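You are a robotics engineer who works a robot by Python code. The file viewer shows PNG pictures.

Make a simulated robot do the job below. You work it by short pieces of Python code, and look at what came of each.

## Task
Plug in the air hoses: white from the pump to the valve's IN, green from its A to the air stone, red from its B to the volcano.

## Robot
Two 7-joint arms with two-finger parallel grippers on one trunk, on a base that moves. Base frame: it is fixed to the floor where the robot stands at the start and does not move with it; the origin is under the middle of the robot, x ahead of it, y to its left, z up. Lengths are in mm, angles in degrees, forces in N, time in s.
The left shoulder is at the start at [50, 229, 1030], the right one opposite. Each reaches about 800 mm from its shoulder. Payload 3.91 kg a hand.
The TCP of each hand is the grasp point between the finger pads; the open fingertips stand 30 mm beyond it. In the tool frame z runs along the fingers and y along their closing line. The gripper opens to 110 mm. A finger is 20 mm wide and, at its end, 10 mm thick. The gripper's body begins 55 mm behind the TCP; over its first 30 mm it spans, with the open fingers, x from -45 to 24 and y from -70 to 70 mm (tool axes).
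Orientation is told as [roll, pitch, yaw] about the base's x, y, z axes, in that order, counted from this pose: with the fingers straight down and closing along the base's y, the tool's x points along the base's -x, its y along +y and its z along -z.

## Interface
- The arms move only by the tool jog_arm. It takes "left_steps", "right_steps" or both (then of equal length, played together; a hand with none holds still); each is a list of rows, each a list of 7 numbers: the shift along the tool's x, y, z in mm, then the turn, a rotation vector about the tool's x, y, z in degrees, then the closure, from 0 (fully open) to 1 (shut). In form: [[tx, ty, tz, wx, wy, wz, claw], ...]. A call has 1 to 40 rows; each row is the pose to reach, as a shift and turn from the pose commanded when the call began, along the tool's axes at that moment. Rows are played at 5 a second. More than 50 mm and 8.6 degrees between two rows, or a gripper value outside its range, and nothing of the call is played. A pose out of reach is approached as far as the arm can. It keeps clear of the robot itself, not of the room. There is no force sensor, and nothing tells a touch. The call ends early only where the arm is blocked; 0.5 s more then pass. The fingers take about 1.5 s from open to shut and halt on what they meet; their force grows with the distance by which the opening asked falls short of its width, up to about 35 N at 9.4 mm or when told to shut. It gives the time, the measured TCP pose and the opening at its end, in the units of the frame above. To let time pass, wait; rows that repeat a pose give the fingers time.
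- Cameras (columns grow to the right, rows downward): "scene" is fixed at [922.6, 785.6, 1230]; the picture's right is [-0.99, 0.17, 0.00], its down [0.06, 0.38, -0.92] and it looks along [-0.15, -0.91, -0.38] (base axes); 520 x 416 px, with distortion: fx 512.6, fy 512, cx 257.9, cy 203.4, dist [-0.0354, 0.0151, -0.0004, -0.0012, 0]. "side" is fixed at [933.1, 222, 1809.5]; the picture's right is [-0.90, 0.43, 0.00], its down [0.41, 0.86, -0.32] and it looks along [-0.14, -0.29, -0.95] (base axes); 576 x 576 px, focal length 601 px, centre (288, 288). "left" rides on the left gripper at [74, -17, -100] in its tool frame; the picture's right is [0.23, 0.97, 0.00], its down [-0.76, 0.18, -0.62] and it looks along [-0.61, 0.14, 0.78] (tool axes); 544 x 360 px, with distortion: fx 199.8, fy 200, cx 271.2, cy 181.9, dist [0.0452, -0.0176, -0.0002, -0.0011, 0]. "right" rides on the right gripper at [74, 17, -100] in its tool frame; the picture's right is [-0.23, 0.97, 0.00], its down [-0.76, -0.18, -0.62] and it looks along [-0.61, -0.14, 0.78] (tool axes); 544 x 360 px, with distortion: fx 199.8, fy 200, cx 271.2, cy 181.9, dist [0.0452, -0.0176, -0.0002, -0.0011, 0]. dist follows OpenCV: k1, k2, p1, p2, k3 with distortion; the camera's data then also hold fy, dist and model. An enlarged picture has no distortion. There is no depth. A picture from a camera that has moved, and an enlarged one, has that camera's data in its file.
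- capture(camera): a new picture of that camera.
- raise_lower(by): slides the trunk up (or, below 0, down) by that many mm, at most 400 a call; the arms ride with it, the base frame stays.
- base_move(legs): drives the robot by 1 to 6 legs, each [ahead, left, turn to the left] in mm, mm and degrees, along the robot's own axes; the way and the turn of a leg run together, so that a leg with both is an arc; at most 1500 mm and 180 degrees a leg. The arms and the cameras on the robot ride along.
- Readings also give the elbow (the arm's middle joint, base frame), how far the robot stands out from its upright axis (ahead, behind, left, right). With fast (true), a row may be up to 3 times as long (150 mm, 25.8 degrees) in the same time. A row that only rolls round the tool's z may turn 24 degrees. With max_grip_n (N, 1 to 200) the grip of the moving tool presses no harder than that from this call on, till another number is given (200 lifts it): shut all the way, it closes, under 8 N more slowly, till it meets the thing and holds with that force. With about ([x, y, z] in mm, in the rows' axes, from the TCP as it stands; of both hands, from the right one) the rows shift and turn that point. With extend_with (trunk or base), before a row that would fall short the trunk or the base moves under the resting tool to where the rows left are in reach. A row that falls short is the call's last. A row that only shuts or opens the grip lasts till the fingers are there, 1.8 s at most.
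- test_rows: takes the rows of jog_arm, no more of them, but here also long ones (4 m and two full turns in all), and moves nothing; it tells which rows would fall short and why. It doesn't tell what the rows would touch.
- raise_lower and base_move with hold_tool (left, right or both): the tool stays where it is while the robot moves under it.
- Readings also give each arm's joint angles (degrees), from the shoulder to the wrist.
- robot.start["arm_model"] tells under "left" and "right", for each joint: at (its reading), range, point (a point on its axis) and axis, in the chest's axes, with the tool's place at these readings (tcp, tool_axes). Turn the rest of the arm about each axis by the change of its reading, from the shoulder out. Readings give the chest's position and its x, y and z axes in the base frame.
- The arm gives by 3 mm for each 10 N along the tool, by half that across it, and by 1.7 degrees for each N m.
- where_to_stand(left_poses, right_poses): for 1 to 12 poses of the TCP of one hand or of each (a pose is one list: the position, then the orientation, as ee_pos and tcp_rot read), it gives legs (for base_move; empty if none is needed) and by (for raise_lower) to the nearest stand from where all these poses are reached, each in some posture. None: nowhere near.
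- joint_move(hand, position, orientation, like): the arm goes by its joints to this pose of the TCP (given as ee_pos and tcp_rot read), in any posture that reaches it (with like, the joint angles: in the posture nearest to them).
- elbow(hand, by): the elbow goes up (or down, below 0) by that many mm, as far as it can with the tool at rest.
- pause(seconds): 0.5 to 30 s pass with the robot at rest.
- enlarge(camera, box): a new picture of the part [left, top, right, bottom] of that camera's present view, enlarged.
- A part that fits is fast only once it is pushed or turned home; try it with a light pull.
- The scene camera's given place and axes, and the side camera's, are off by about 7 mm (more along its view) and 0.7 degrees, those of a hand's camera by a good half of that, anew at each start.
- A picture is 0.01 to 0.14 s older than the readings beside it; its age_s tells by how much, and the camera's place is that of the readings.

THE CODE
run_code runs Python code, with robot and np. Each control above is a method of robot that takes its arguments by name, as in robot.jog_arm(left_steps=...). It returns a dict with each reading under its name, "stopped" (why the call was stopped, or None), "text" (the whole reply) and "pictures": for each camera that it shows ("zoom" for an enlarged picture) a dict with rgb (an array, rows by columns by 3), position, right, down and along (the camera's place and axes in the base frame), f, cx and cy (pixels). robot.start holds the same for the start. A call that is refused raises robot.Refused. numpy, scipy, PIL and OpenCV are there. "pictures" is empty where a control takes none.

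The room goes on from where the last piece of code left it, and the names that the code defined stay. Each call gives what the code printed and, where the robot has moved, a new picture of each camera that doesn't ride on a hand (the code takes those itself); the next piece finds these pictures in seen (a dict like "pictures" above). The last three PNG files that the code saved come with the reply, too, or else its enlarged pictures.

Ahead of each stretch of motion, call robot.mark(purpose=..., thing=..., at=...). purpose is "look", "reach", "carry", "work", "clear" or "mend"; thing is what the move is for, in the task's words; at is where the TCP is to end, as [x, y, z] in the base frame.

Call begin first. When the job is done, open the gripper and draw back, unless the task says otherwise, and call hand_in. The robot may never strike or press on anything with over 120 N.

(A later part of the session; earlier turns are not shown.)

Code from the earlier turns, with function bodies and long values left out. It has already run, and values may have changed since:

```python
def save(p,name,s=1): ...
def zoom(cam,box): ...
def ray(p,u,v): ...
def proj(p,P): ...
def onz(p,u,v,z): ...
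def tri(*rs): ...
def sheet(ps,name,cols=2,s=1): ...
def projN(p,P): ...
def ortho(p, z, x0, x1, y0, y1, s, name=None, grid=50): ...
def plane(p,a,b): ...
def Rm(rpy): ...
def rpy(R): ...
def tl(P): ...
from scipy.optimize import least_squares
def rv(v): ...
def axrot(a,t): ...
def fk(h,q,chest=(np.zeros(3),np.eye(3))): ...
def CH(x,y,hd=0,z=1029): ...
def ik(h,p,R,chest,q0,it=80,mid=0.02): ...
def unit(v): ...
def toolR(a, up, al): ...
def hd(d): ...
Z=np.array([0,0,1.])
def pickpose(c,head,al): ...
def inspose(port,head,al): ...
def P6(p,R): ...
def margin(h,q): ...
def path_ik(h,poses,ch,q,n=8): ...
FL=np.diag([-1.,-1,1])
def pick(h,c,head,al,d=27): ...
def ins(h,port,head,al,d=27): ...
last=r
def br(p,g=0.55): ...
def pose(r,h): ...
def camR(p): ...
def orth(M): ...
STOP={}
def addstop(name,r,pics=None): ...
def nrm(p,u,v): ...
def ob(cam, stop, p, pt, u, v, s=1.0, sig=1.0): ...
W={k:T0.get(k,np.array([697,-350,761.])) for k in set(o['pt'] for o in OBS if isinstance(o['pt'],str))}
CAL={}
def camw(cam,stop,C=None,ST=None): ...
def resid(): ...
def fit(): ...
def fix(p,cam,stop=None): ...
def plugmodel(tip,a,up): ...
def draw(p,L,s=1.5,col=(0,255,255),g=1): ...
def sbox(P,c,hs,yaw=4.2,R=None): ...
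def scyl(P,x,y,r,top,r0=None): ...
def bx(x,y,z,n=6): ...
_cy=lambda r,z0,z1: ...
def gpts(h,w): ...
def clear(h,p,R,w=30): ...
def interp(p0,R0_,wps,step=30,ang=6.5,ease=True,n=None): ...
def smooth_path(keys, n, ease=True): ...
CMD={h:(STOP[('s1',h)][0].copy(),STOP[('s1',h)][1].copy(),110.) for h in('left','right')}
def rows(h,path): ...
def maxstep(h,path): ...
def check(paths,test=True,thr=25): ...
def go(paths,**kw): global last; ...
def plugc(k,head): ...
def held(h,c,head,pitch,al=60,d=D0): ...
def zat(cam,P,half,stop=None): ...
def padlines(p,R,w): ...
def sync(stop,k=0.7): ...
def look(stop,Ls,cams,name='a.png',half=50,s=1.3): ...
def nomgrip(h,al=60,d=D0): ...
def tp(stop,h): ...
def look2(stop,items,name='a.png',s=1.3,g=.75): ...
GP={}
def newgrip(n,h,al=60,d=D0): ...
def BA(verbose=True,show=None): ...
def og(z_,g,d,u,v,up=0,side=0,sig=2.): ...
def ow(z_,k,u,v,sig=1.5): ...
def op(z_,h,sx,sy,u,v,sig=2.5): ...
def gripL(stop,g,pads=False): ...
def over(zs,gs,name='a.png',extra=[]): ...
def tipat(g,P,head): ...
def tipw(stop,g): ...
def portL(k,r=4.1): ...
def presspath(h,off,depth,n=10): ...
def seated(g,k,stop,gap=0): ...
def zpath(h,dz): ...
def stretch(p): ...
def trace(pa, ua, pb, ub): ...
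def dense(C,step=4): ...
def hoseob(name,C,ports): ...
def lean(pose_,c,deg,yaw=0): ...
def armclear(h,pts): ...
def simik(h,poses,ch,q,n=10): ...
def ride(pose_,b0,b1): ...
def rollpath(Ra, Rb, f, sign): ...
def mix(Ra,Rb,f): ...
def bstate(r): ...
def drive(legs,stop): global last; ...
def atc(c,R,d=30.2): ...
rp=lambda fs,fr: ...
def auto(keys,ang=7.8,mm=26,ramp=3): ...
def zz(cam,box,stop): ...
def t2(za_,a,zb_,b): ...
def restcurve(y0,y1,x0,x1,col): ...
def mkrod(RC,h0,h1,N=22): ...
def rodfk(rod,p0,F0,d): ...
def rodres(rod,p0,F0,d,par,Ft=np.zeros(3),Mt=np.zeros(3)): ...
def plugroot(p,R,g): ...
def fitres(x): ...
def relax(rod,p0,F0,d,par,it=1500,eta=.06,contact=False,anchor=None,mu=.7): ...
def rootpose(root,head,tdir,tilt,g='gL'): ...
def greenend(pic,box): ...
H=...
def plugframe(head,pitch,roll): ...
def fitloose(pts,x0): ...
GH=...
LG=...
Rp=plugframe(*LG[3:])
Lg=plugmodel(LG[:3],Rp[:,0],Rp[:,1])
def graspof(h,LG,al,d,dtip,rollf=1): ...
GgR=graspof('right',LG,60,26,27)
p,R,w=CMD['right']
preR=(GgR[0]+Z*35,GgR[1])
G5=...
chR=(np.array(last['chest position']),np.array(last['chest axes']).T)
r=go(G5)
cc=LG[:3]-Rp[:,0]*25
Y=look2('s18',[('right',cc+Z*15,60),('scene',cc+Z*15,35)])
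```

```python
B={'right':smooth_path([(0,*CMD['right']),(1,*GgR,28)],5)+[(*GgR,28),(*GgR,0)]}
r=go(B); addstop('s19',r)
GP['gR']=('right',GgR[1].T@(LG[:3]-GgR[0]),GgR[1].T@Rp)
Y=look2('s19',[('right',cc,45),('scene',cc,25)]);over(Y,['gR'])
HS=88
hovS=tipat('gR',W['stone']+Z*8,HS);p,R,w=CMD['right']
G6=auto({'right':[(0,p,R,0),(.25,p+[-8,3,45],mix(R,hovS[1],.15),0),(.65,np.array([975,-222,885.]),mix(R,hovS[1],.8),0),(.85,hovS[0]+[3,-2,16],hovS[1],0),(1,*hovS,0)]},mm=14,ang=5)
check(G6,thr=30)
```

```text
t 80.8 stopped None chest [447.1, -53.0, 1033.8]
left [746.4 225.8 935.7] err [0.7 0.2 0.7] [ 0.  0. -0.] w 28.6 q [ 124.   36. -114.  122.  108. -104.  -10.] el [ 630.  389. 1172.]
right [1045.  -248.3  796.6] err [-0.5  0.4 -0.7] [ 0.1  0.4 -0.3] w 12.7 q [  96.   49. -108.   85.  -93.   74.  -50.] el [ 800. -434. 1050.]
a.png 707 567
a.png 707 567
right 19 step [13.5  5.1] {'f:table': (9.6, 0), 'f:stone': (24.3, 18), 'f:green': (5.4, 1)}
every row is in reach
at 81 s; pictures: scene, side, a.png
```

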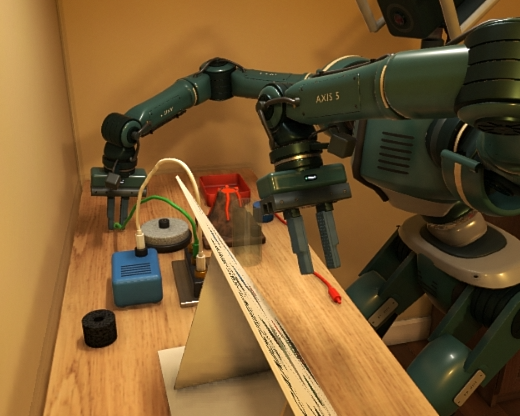

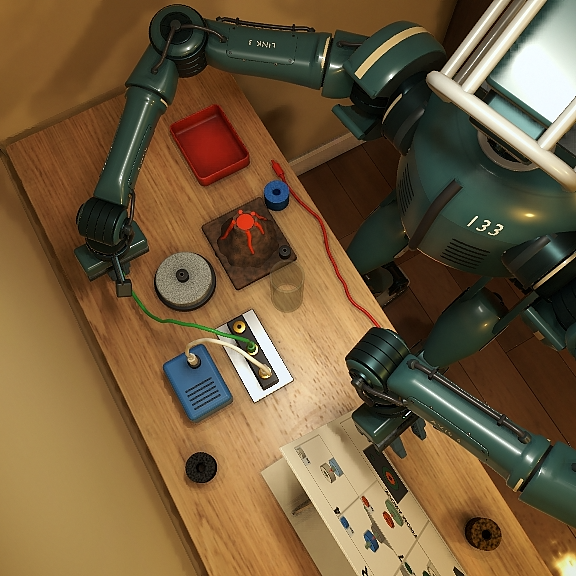

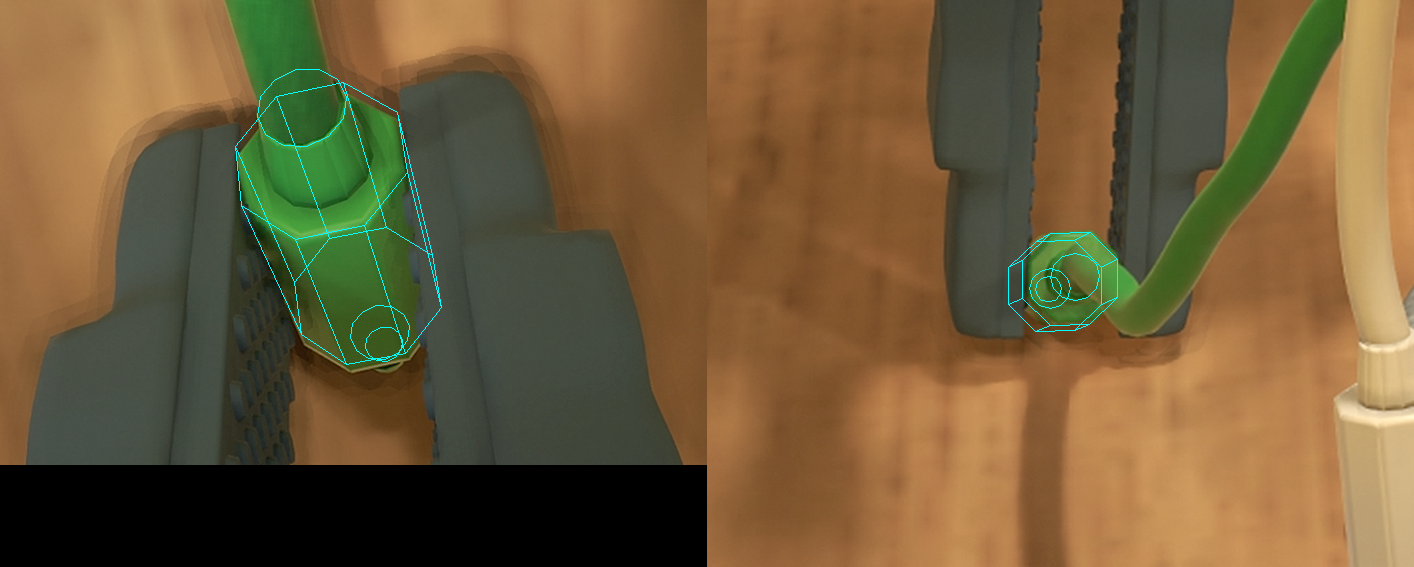

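```python
robot.mark(purpose='carry',thing='green hose plug to the air stone',at=[float(x) for x in hovS[0]])
r=go(G6); addstop('s20',r)
Y=look2('s20',[('right',W['stone']+Z*18,45),('scene',W['stone']+Z*18,25),('side',W['stone']+Z*20,25)])
```

```text
t 85.0 stopped None chest [447.8, -51.9, 1031.6]
left [746.3 225.8 935.1] err [0.6 0.2 0.1] [ 0.   0.1 -0.1] w 28.6 q [ 124.   36. -114.  122.  108. -104.  -10.] el [ 630.  389. 1172.]
right [ 944.9 -204.4  854.6] err [ 0.1  1.7 -0.6] [-0.1  0.2 -0. ] w 12.7 q [ 79.  76. -92. 101. -35.  50. -79.] el [ 696. -534. 1015.]
a.png 707 707
at 85 s; pictures: scene, side, a.png
```

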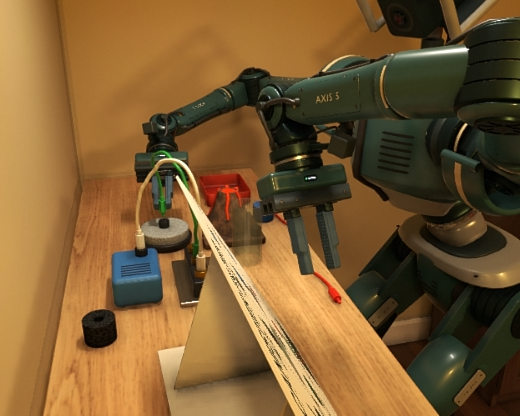

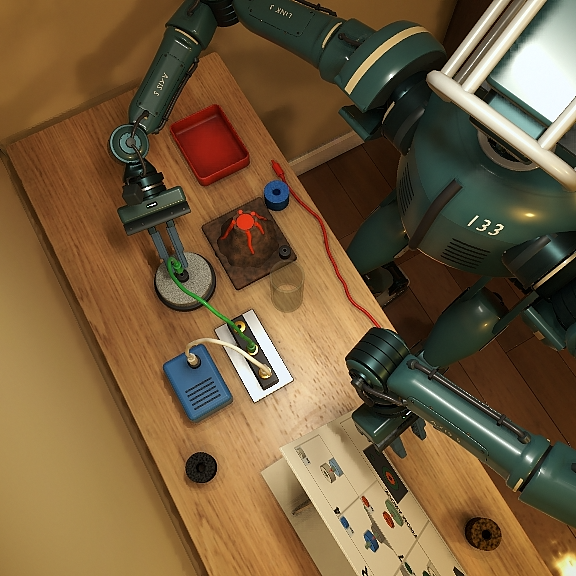

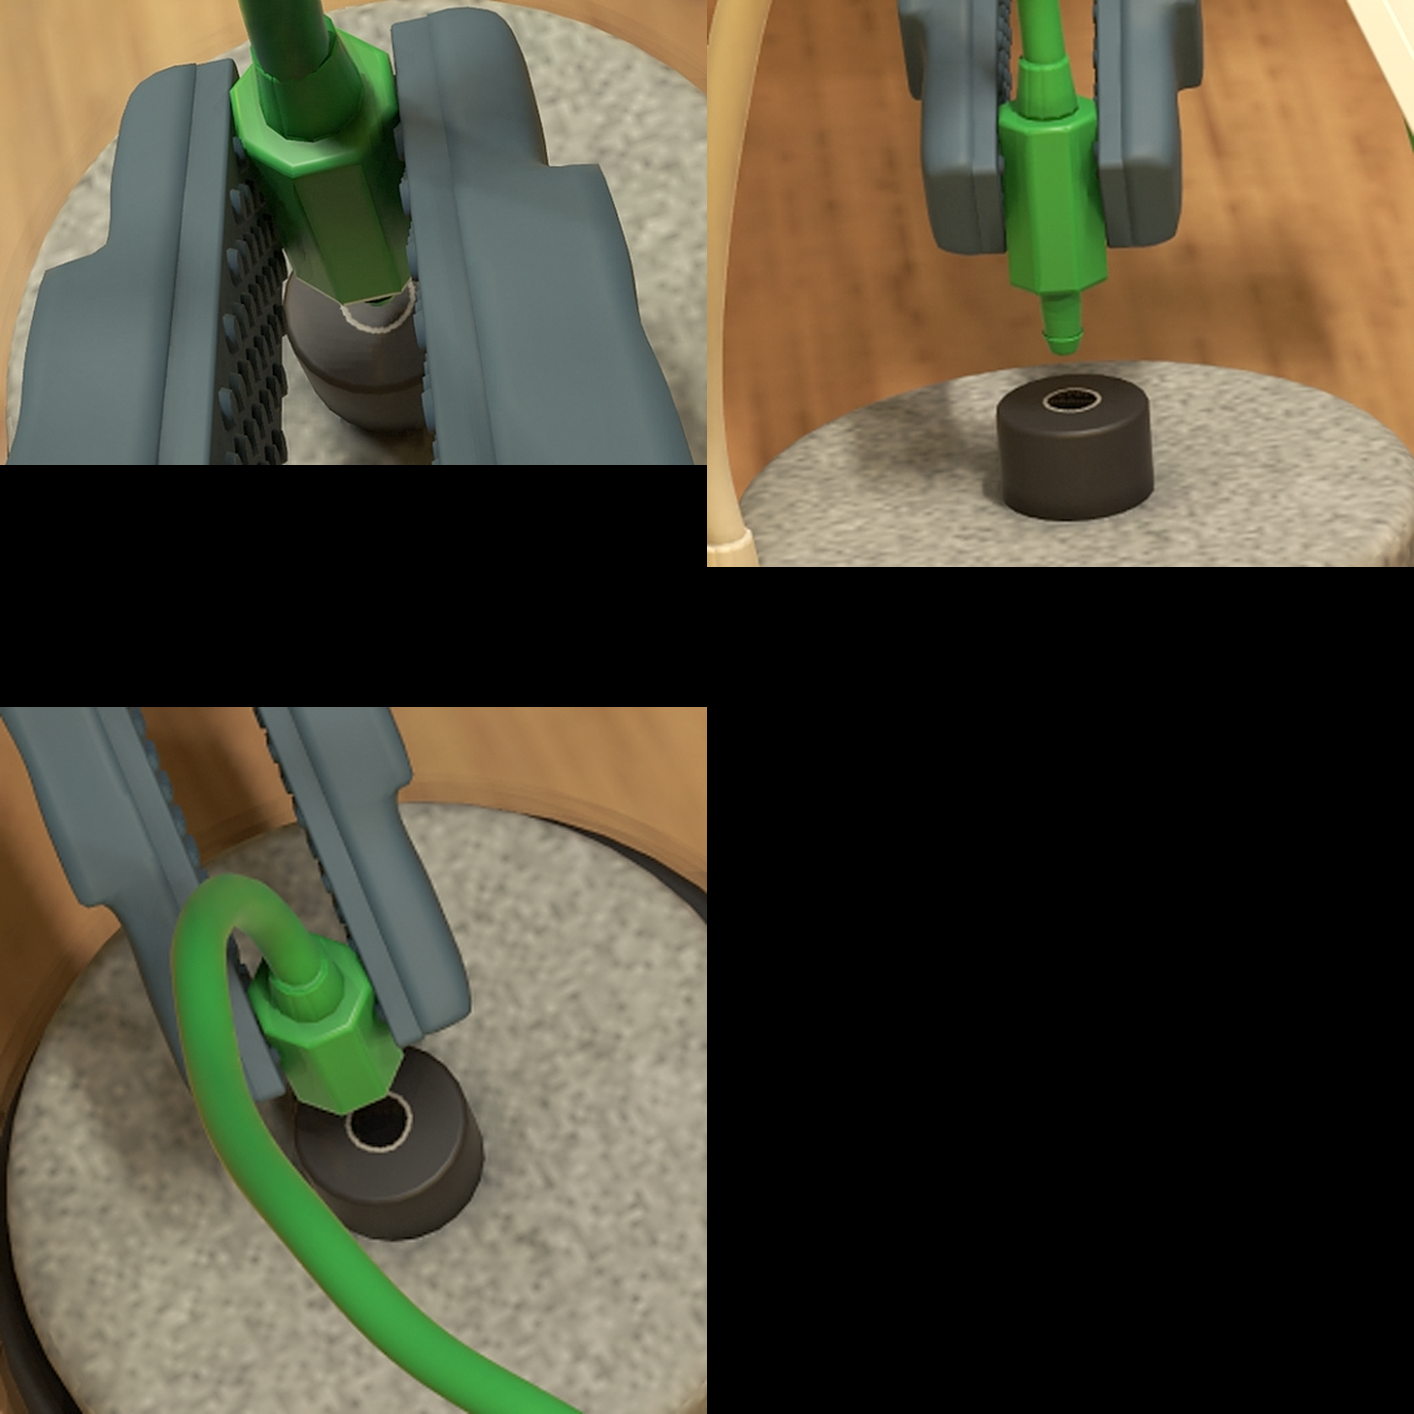

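```python
ow(Y[0],'stone',378,300,sig=3);og(Y[0],'gR',38,324,172,up=7,sig=3);og(Y[0],'gR',12,367,298,up=7)
ow(Y[1],'stone',1072.5-707,400);og(Y[1],'gR',0,1063-707,348,sig=3);og(Y[1],'gR',12,1057-707,293,up=-7,sig=3);og(Y[1],'gR',38,1048-707,131,up=-7,sig=4)
ow(Y[2],'stone',379,1121-707);og(Y[2],'gR',38,311,992-707,sig=3);og(Y[2],'gR',12,364,1107-707,up=-7,sig=3)
op(Y[0],'right',1,-1,233,58);op(Y[0],'right',1,1,391,22)
BA(show=['gR','stone'])
off,a=tipw('s20','gR');off=off-W['stone'];print(off,np.degrees(a[:2]))
over(Y,['gR'],extra=portL('stone'))
```

```text
cost 102.4 n 254
grip gR [-0.5  1.3  0.1 -0.1 -0.   1.1] sd [0.5 0.4 0.2 1.4 0.4 0.6]
stone [ 945.5 -183.4  807.1] [0.3 0.3 0.4]
[ 0.5 -1.6  7.2] [-0.2 -1.2]
a.png 707 707
at 85 s; pictures: a.png
```

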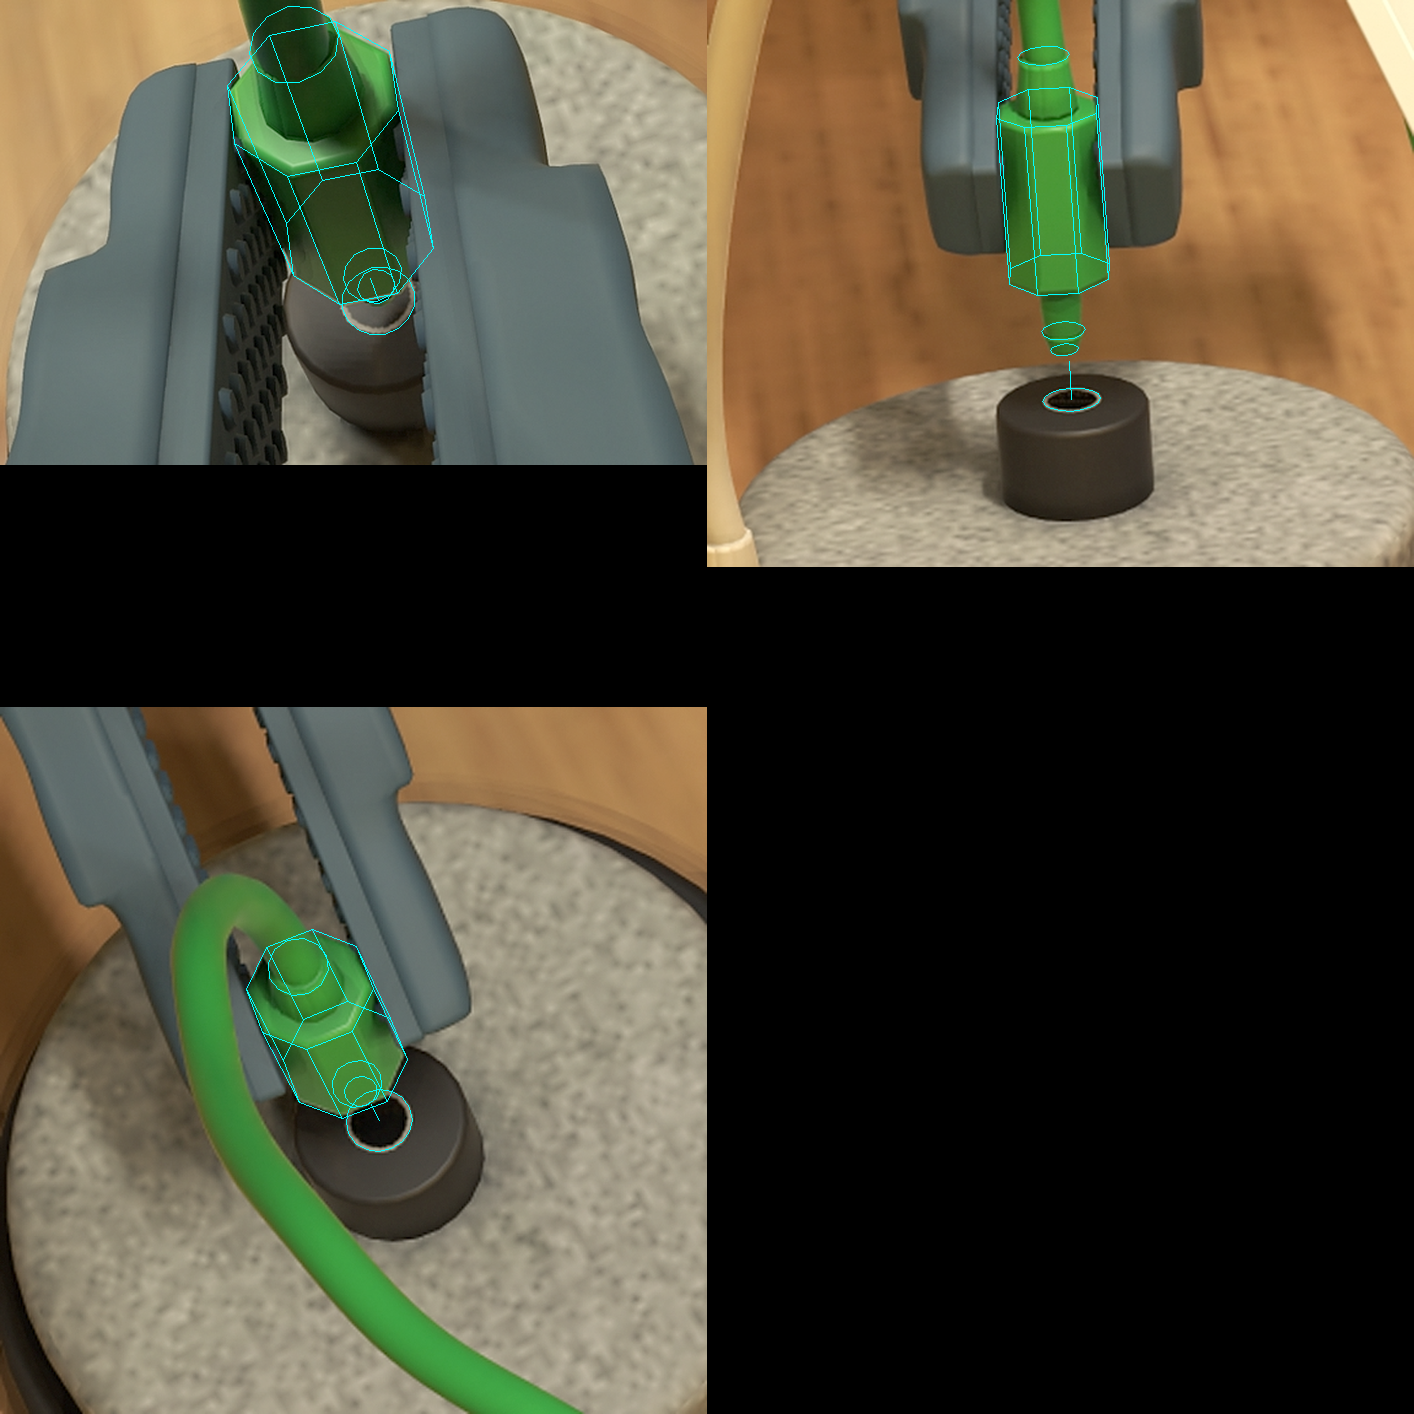

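```python
def presspath2(g,off,a,depth,n=11):
    h=GP[g][0];p,R,w=CMD[h];t=CAL['G'][g][0];tip=p+R@t
    Q=rv(np.cross(a,-Z)*0.8);R2=Q@R;H=off[2];zs=np.r_[H-1.5,H-3.5,np.linspace(0.5,-depth,n-2),-depth]
    return [(tip+np.array([-off[0],-off[1],z-H])-R2@t,R2,0) for z in zs]
P3={'right':presspath2('gR',off,a,17)}
robot.mark(purpose='work',thing='green hose plug into the air stone',at=[float(x) for x in P3['right'][-1][0]])
r=go(P3); addstop('s21',r);print(tipw('s21','gR')[0]-W['stone'])
Ya=look2('s21',[('right',W['stone']+Z*8,40),('scene',W['stone']+Z*8,16)],'a.png',g=.6)
```

```text
t 87.4 stopped None chest [446.6, -51.4, 1031.4]
left [745.9 225.8 935.8] err [0.2 0.2 0.8] [-0.  0. -0.] w 28.6 q [ 124.   36. -114.  122.  108. -104.  -10.] el [ 630.  389. 1172.]
right [ 944.  -204.6  834.1] err [-0.2  0.5  3.5] [ 0.4 -0.1 -0.1] w 12.7 q [ 75.  75. -92. 100. -32.  48. -85.] el [ 700. -532. 1008.]
[ -0.1   0.6 -12.1]
a.png 707 567
at 87 s; pictures: scene, side, a.png
```

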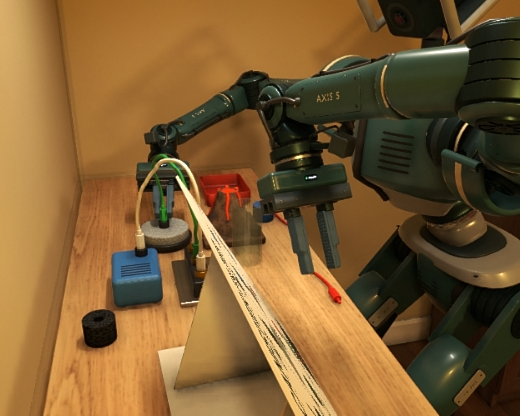

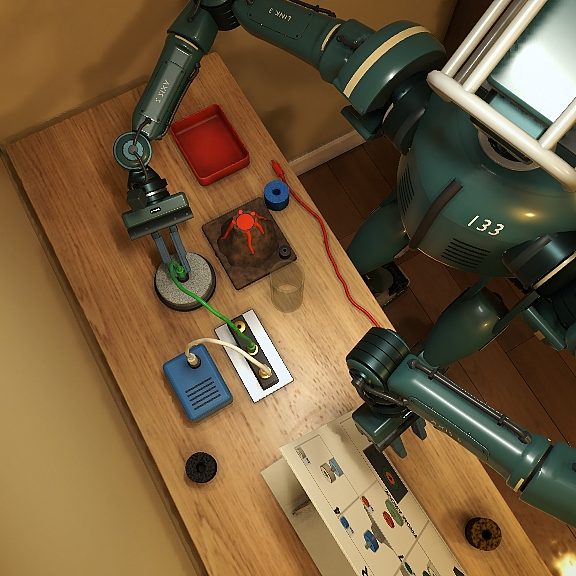

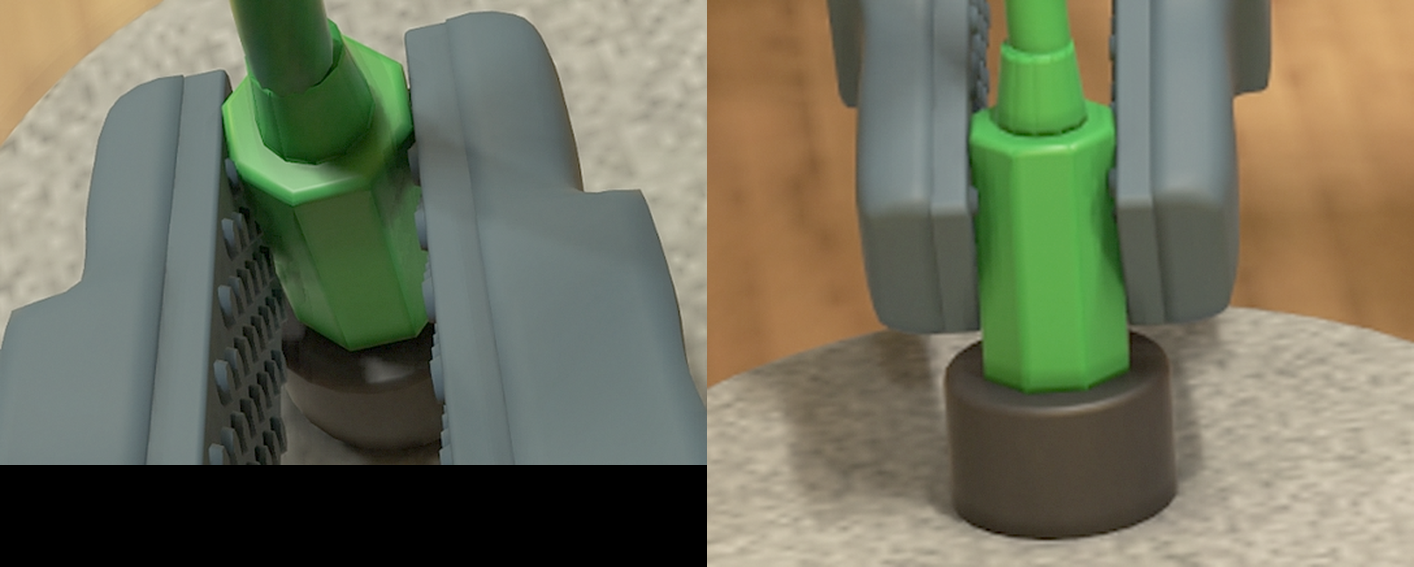

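```python
robot.mark(purpose='work',thing='light pull on the green plug in the air stone',at=[float(x) for x in CMD['right'][0]+Z*6.5])
r=go({'right':zpath('right',[-0.8,-0.8,2,4.2,5.6,6.6,6.6])}); addstop('s22',r);print(tipw('s22','gR')[0]-W['stone'])
Yb=look2('s22',[('right',W['stone']+Z*8,40),('scene',W['stone']+Z*8,16)],'a.png',g=.6)
H=[zz('scene',[110,145,260,265],'s22'),zz('side',[160,245,300,385],'s22')]
sheet([draw(z_,[],z_['s'],g=.75) for z_ in H],'b.png')
```

```text
t 89.1 stopped None chest [447.9, -52.0, 1032.0]
left [746.8 226.  935.6] err [1.1 0.4 0.6] [ 0.  0. -0.] w 28.6 q [ 124.   36. -114.  122.  108. -104.  -10.] el [ 630.  389. 1172.]
right [ 945.5 -203.3  836.7] err [ 1.3  1.8 -0.5] [-0.2  0.1 -0.1] w 12.7 q [ 76.  75. -92. 100. -33.  48. -84.] el [ 699. -535. 1007.]
[  0.7   0.6 -10.9]
a.png 707 567
b.png 707 707
at 89 s; pictures: scene, side, a.png, b.png
```

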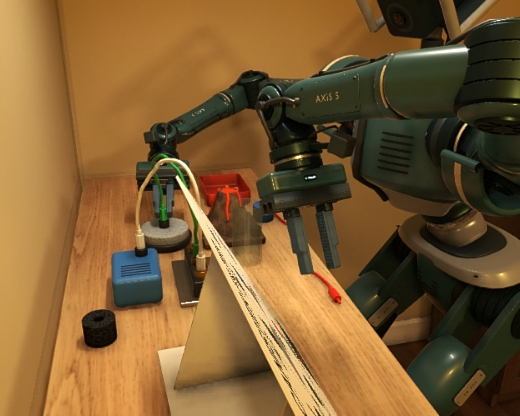

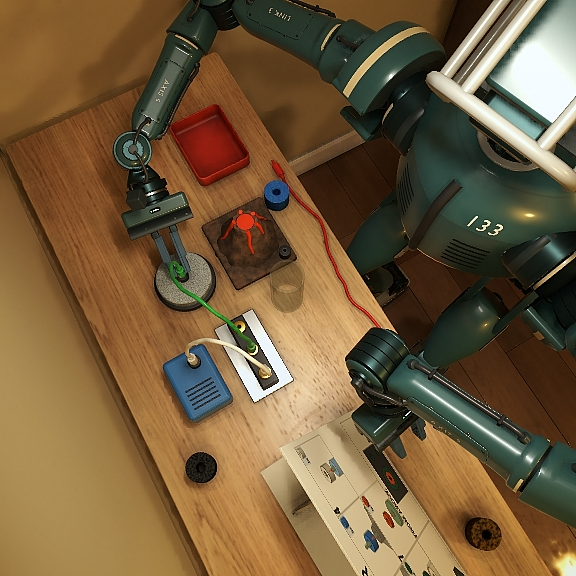

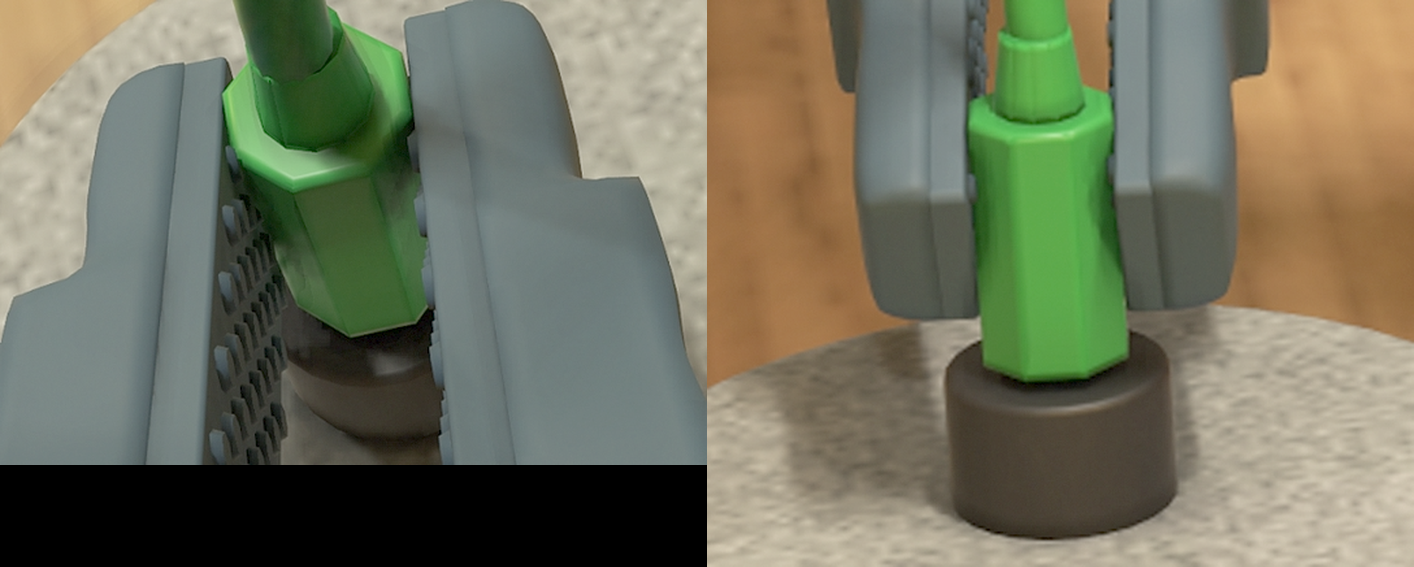

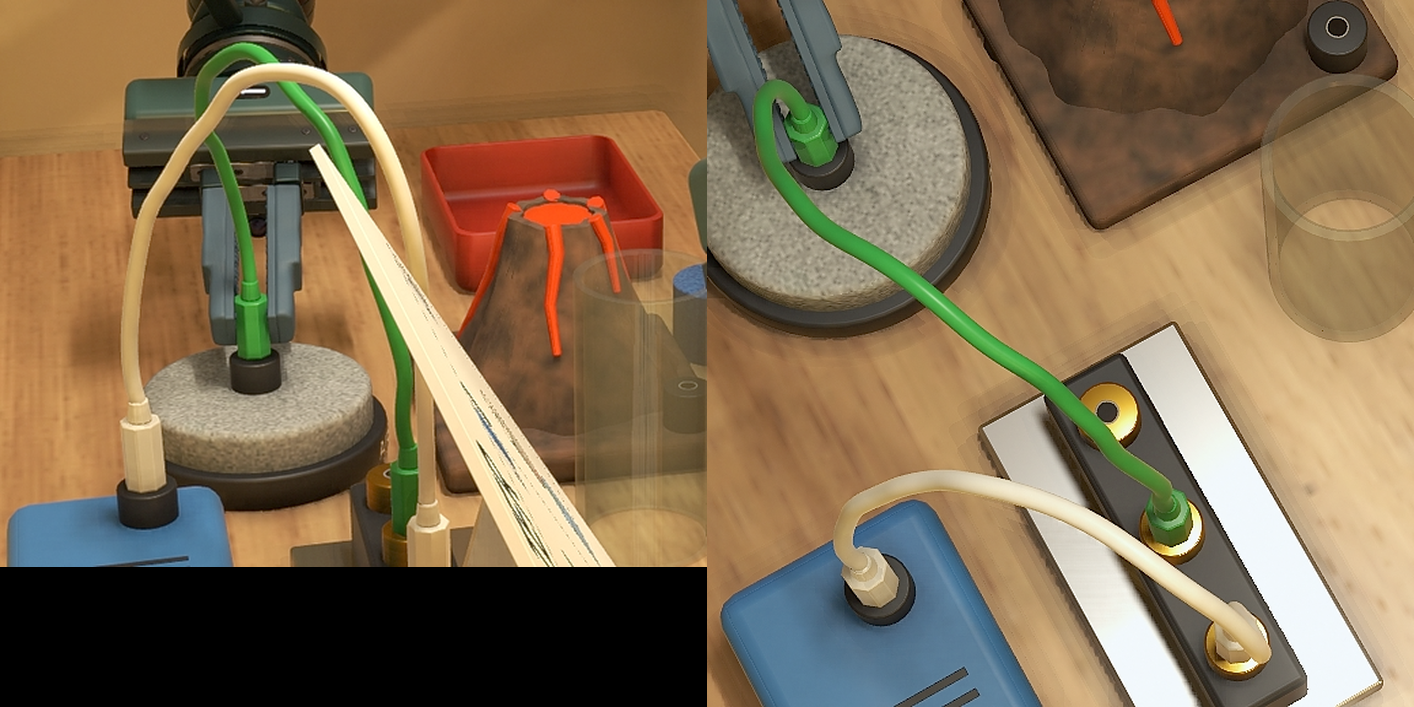

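```python
r=go({'right':zpath('right',[1,2,2])}); addstop('s23',r);print(tipw('s23','gR')[0]-W['stone'])
Yb=look2('s23',[('right',W['stone']+Z*8,40),('scene',W['stone']+Z*8,16)],'a.png',g=.6)
```

```text
t 89.8 stopped None chest [448.0, -52.2, 1032.1]
left [746.8 225.7 935.5] err [1.1 0.1 0.5] [ 0.   0.  -0.1] w 28.6 q [ 124.   36. -114.  122.  108. -104.  -10.] el [ 630.  389. 1172.]
right [ 944.5 -204.1  839.5] err [0.3 1.  0.3] [-0.2  0.  -0.3] w 12.7 q [ 76.  75. -92. 101. -33.  48. -83.] el [ 700. -534. 1007.]
[-0.6  0.2 -7.6]
a.png 707 567
at 90 s; pictures: scene, side, a.png
```

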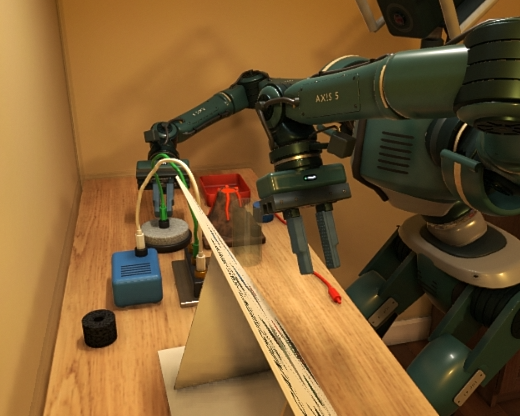

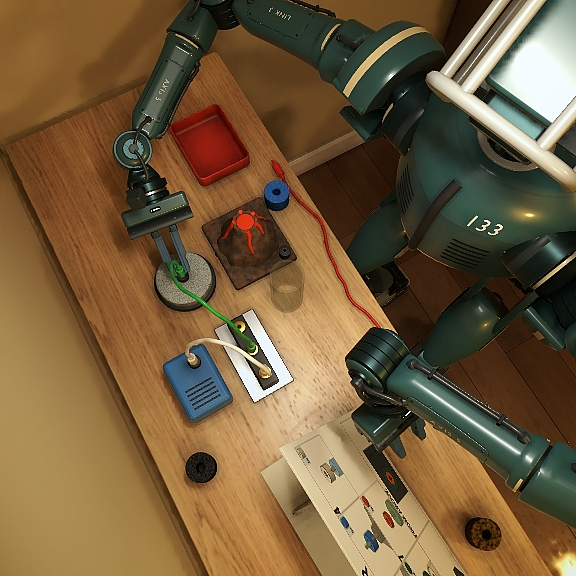

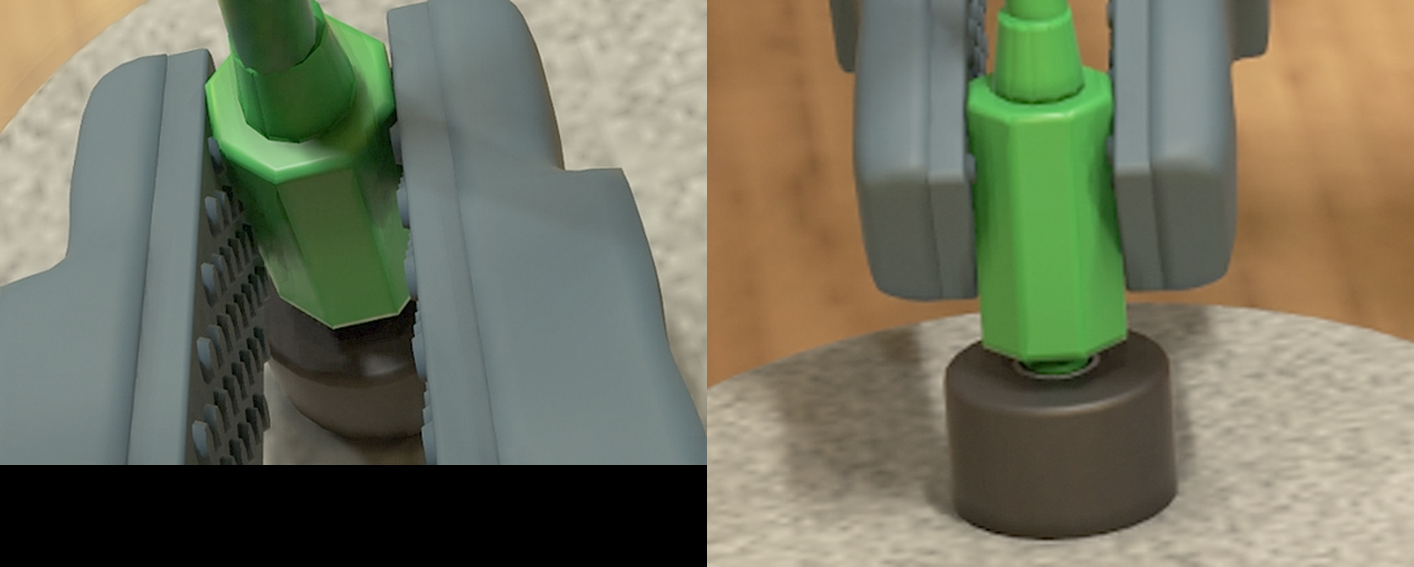

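```python
robot.mark(purpose='work',thing='green plug: lift clear of the air stone and press home again',at=[float(x) for x in CMD['right'][0]+Z*14])
r=go({'right':zpath('right',[3,7,11,13.5,14])}); addstop('s24',r);print(tipw('s24','gR')[0]-W['stone'])
Y=look2('s24',[('right',W['stone']+Z*18,45),('scene',W['stone']+Z*18,25),('side',W['stone']+Z*20,25)])
```

```text
t 91.2 stopped None chest [447.6, -52.1, 1032.1]
left [746.5 225.8 935.4] err [0.8 0.2 0.4] [ 0.  0. -0.] w 28.6 q [ 124.   36. -114.  122.  108. -104.  -10.] el [ 630.  389. 1172.]
right [ 944.4 -203.7  853.4] err [0.2 1.4 0.2] [ 0.1  0.1 -0.1] w 12.7 q [ 77.  76. -91. 102. -34.  49. -81.] el [ 696. -536. 1011.]
[-0.6  0.6  7. ]
a.png 707 707
at 91 s; pictures: scene, side, a.png
```

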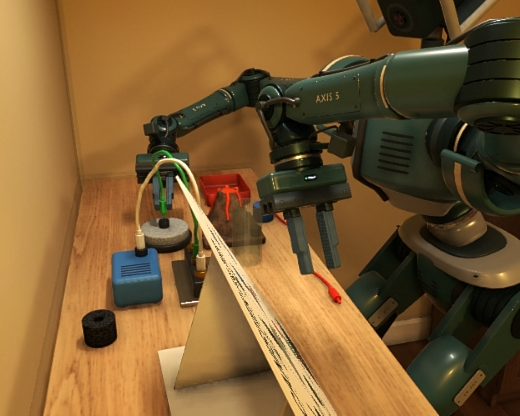

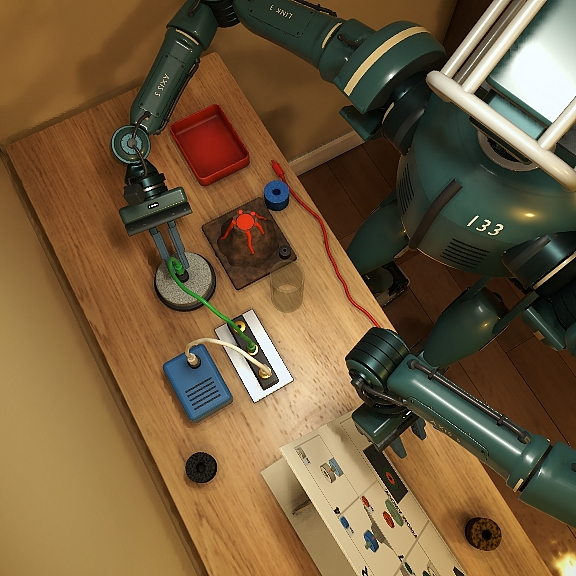

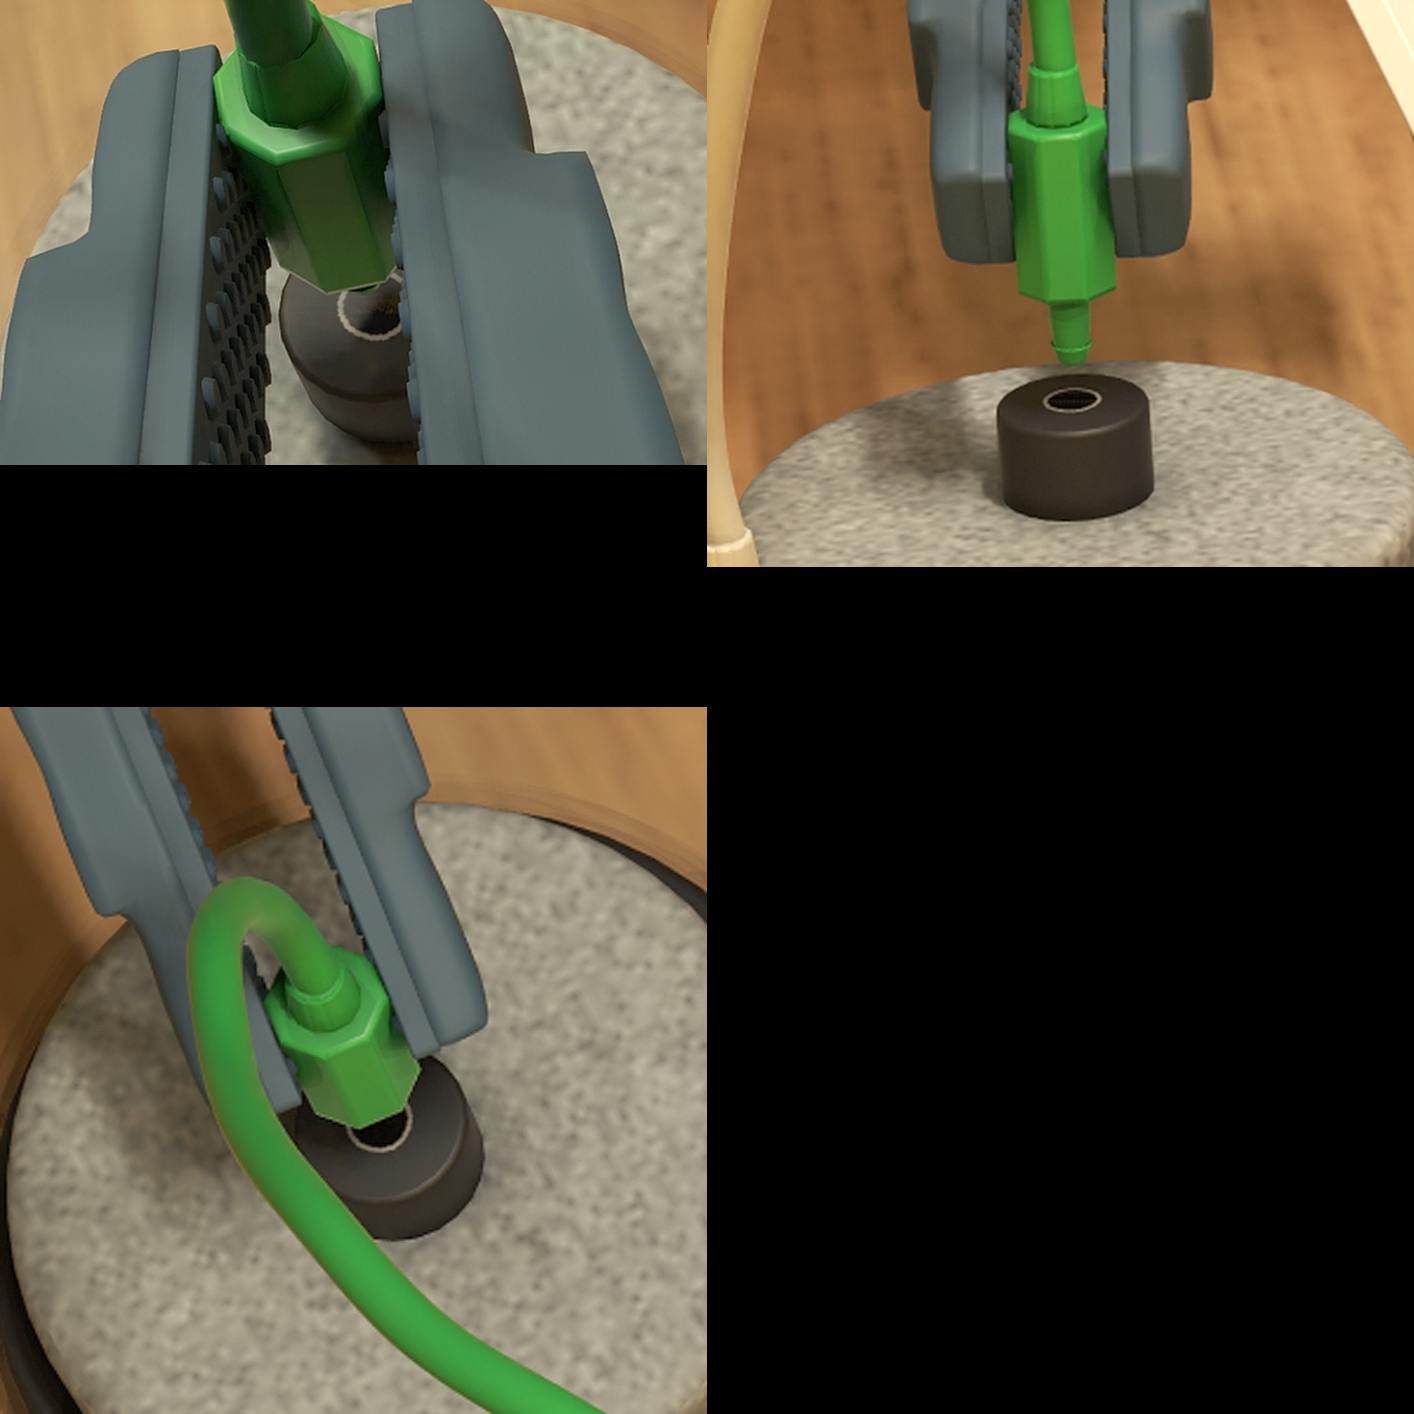

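```python
ow(Y[0],'stone',375,308,sig=3);og(Y[0],'gR',38,310,160,up=7,sig=3);og(Y[0],'gR',12,353,287,up=7)
ow(Y[1],'stone',1072.5-707,400);og(Y[1],'gR',0,1072-707,359,sig=3);og(Y[1],'gR',12,1067-707,302,up=-7,sig=3)
og(Y[2],'gR',38,327,1005-707,sig=3);og(Y[2],'gR',12,381,1120-707,up=-7,sig=3)
BA(show=['gR','stone'])
off,a=tipw('s24','gR');off=off-W['stone'];print(off,np.degrees(a[:2]))
P3={'right':presspath2('gR',off,a,19.5,13)};P3['right'].append(P3['right'][-1])
robot.mark(purpose='work',thing='green hose plug into the air stone',at=[float(x) for x in P3['right'][-1][0]])
r=go(P3); addstop('s25',r);print(tipw('s25','gR')[0]-W['stone'])
Ya=look2('s25',[('right',W['stone']+Z*8,40),('scene',W['stone']+Z*8,16)],'a.png',g=.6)
```

```text
cost 110.9 n 270
grip gR [-0.2  1.2  0.1 -0.5 -0.2  1.1] sd [0.4 0.3 0.2 1.1 0.3 0.5]
stone [ 945.5 -183.4  807. ] [0.2 0.3 0.4]
[-0.6  1.   6.7] [-0.2 -0.1]
t 94.3 stopped None chest [445.6, -51.0, 1032.8]
left [744.9 225.7 936.7] err [-0.8  0.1  1.7] [-0.  -0.1 -0.1] w 28.6 q [ 124.   36. -114.  122.  108. -104.  -10.] el [ 630.  389. 1172.]
right [ 945.  -205.6  833.9] err [0.4 0.5 7. ] [ 0.9 -0.2 -0.2] w 12.7 q [ 74.  75. -90. 100. -31.  48. -86.] el [ 697. -536. 1002.]
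[  0.1   0.2 -12. ]
a.png 707 567
at 94 s; pictures: scene, side, a.png
```

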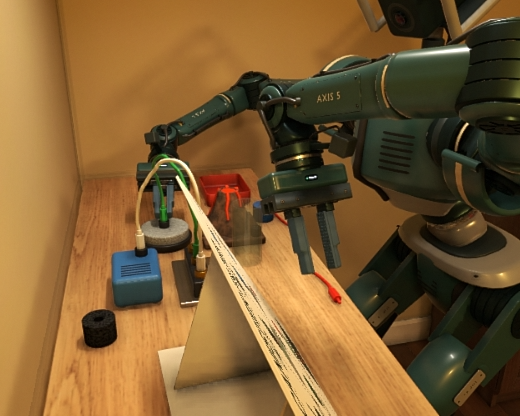

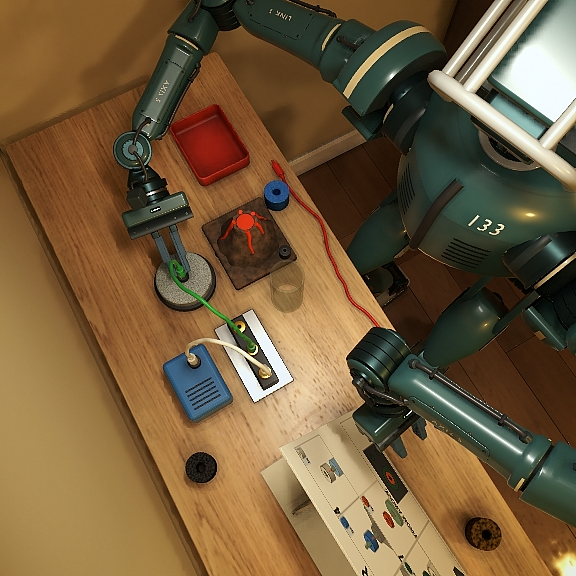

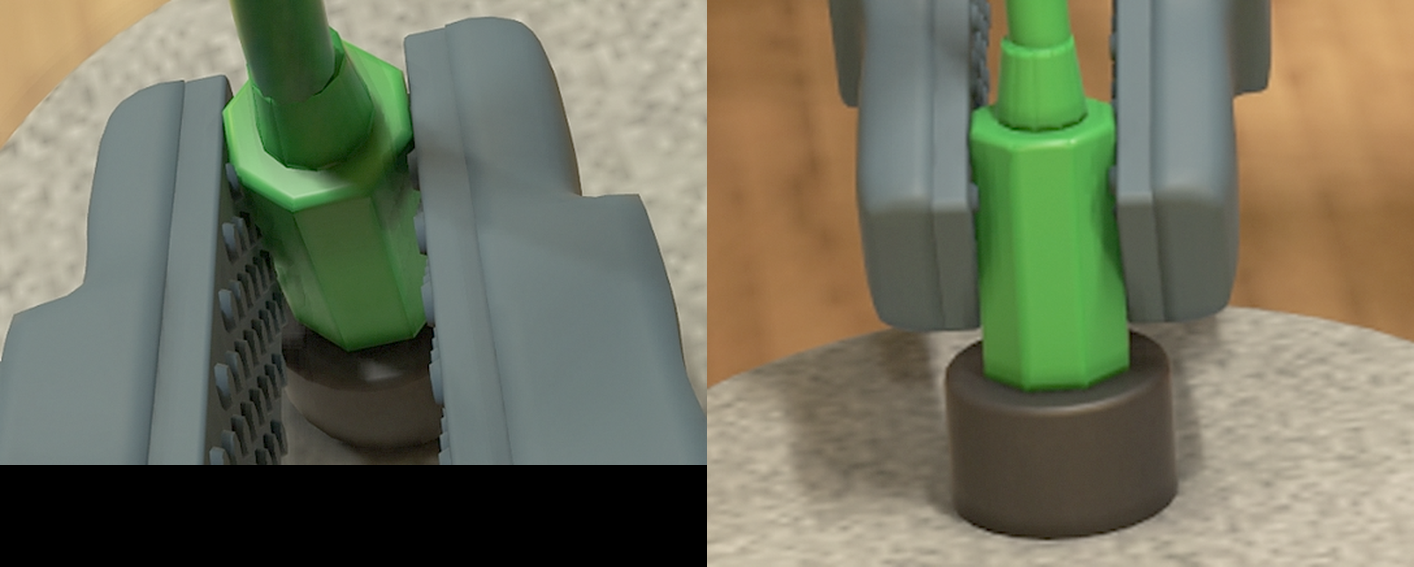

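```python
robot.mark(purpose='work',thing='light pull on the green plug in the air stone',at=[float(x) for x in CMD['right'][0]+Z*9.5])
r=go({'right':zpath('right',[3,6,7.5,8.7,9.5,9.5])}); addstop('s26',r);print(tipw('s26','gR')[0]-W['stone'])
Yb=look2('s26',[('right',W['stone']+Z*8,40),('scene',W['stone']+Z*8,16)],'a.png',g=.6)
```

```text
t 95.6 stopped None chest [448.8, -51.8, 1033.1]
left [745.6 226.9 935.7] err [-0.1  1.3  0.7] [ 0.   0.1 -0.1] w 28.6 q [ 124.   36. -114.  122.  108. -104.  -10.] el [ 630.  389. 1172.]
right [ 945.1 -205.1  834.2] err [ 0.5  1.  -2.2] [-0.   0.1  0. ] w 12.7 q [ 74.  75. -91. 100. -33.  48. -84.] el [ 700. -535. 1009.]
[ -0.2  -0.4 -12.5]
a.png 707 567
at 96 s; pictures: scene, side, a.png
```

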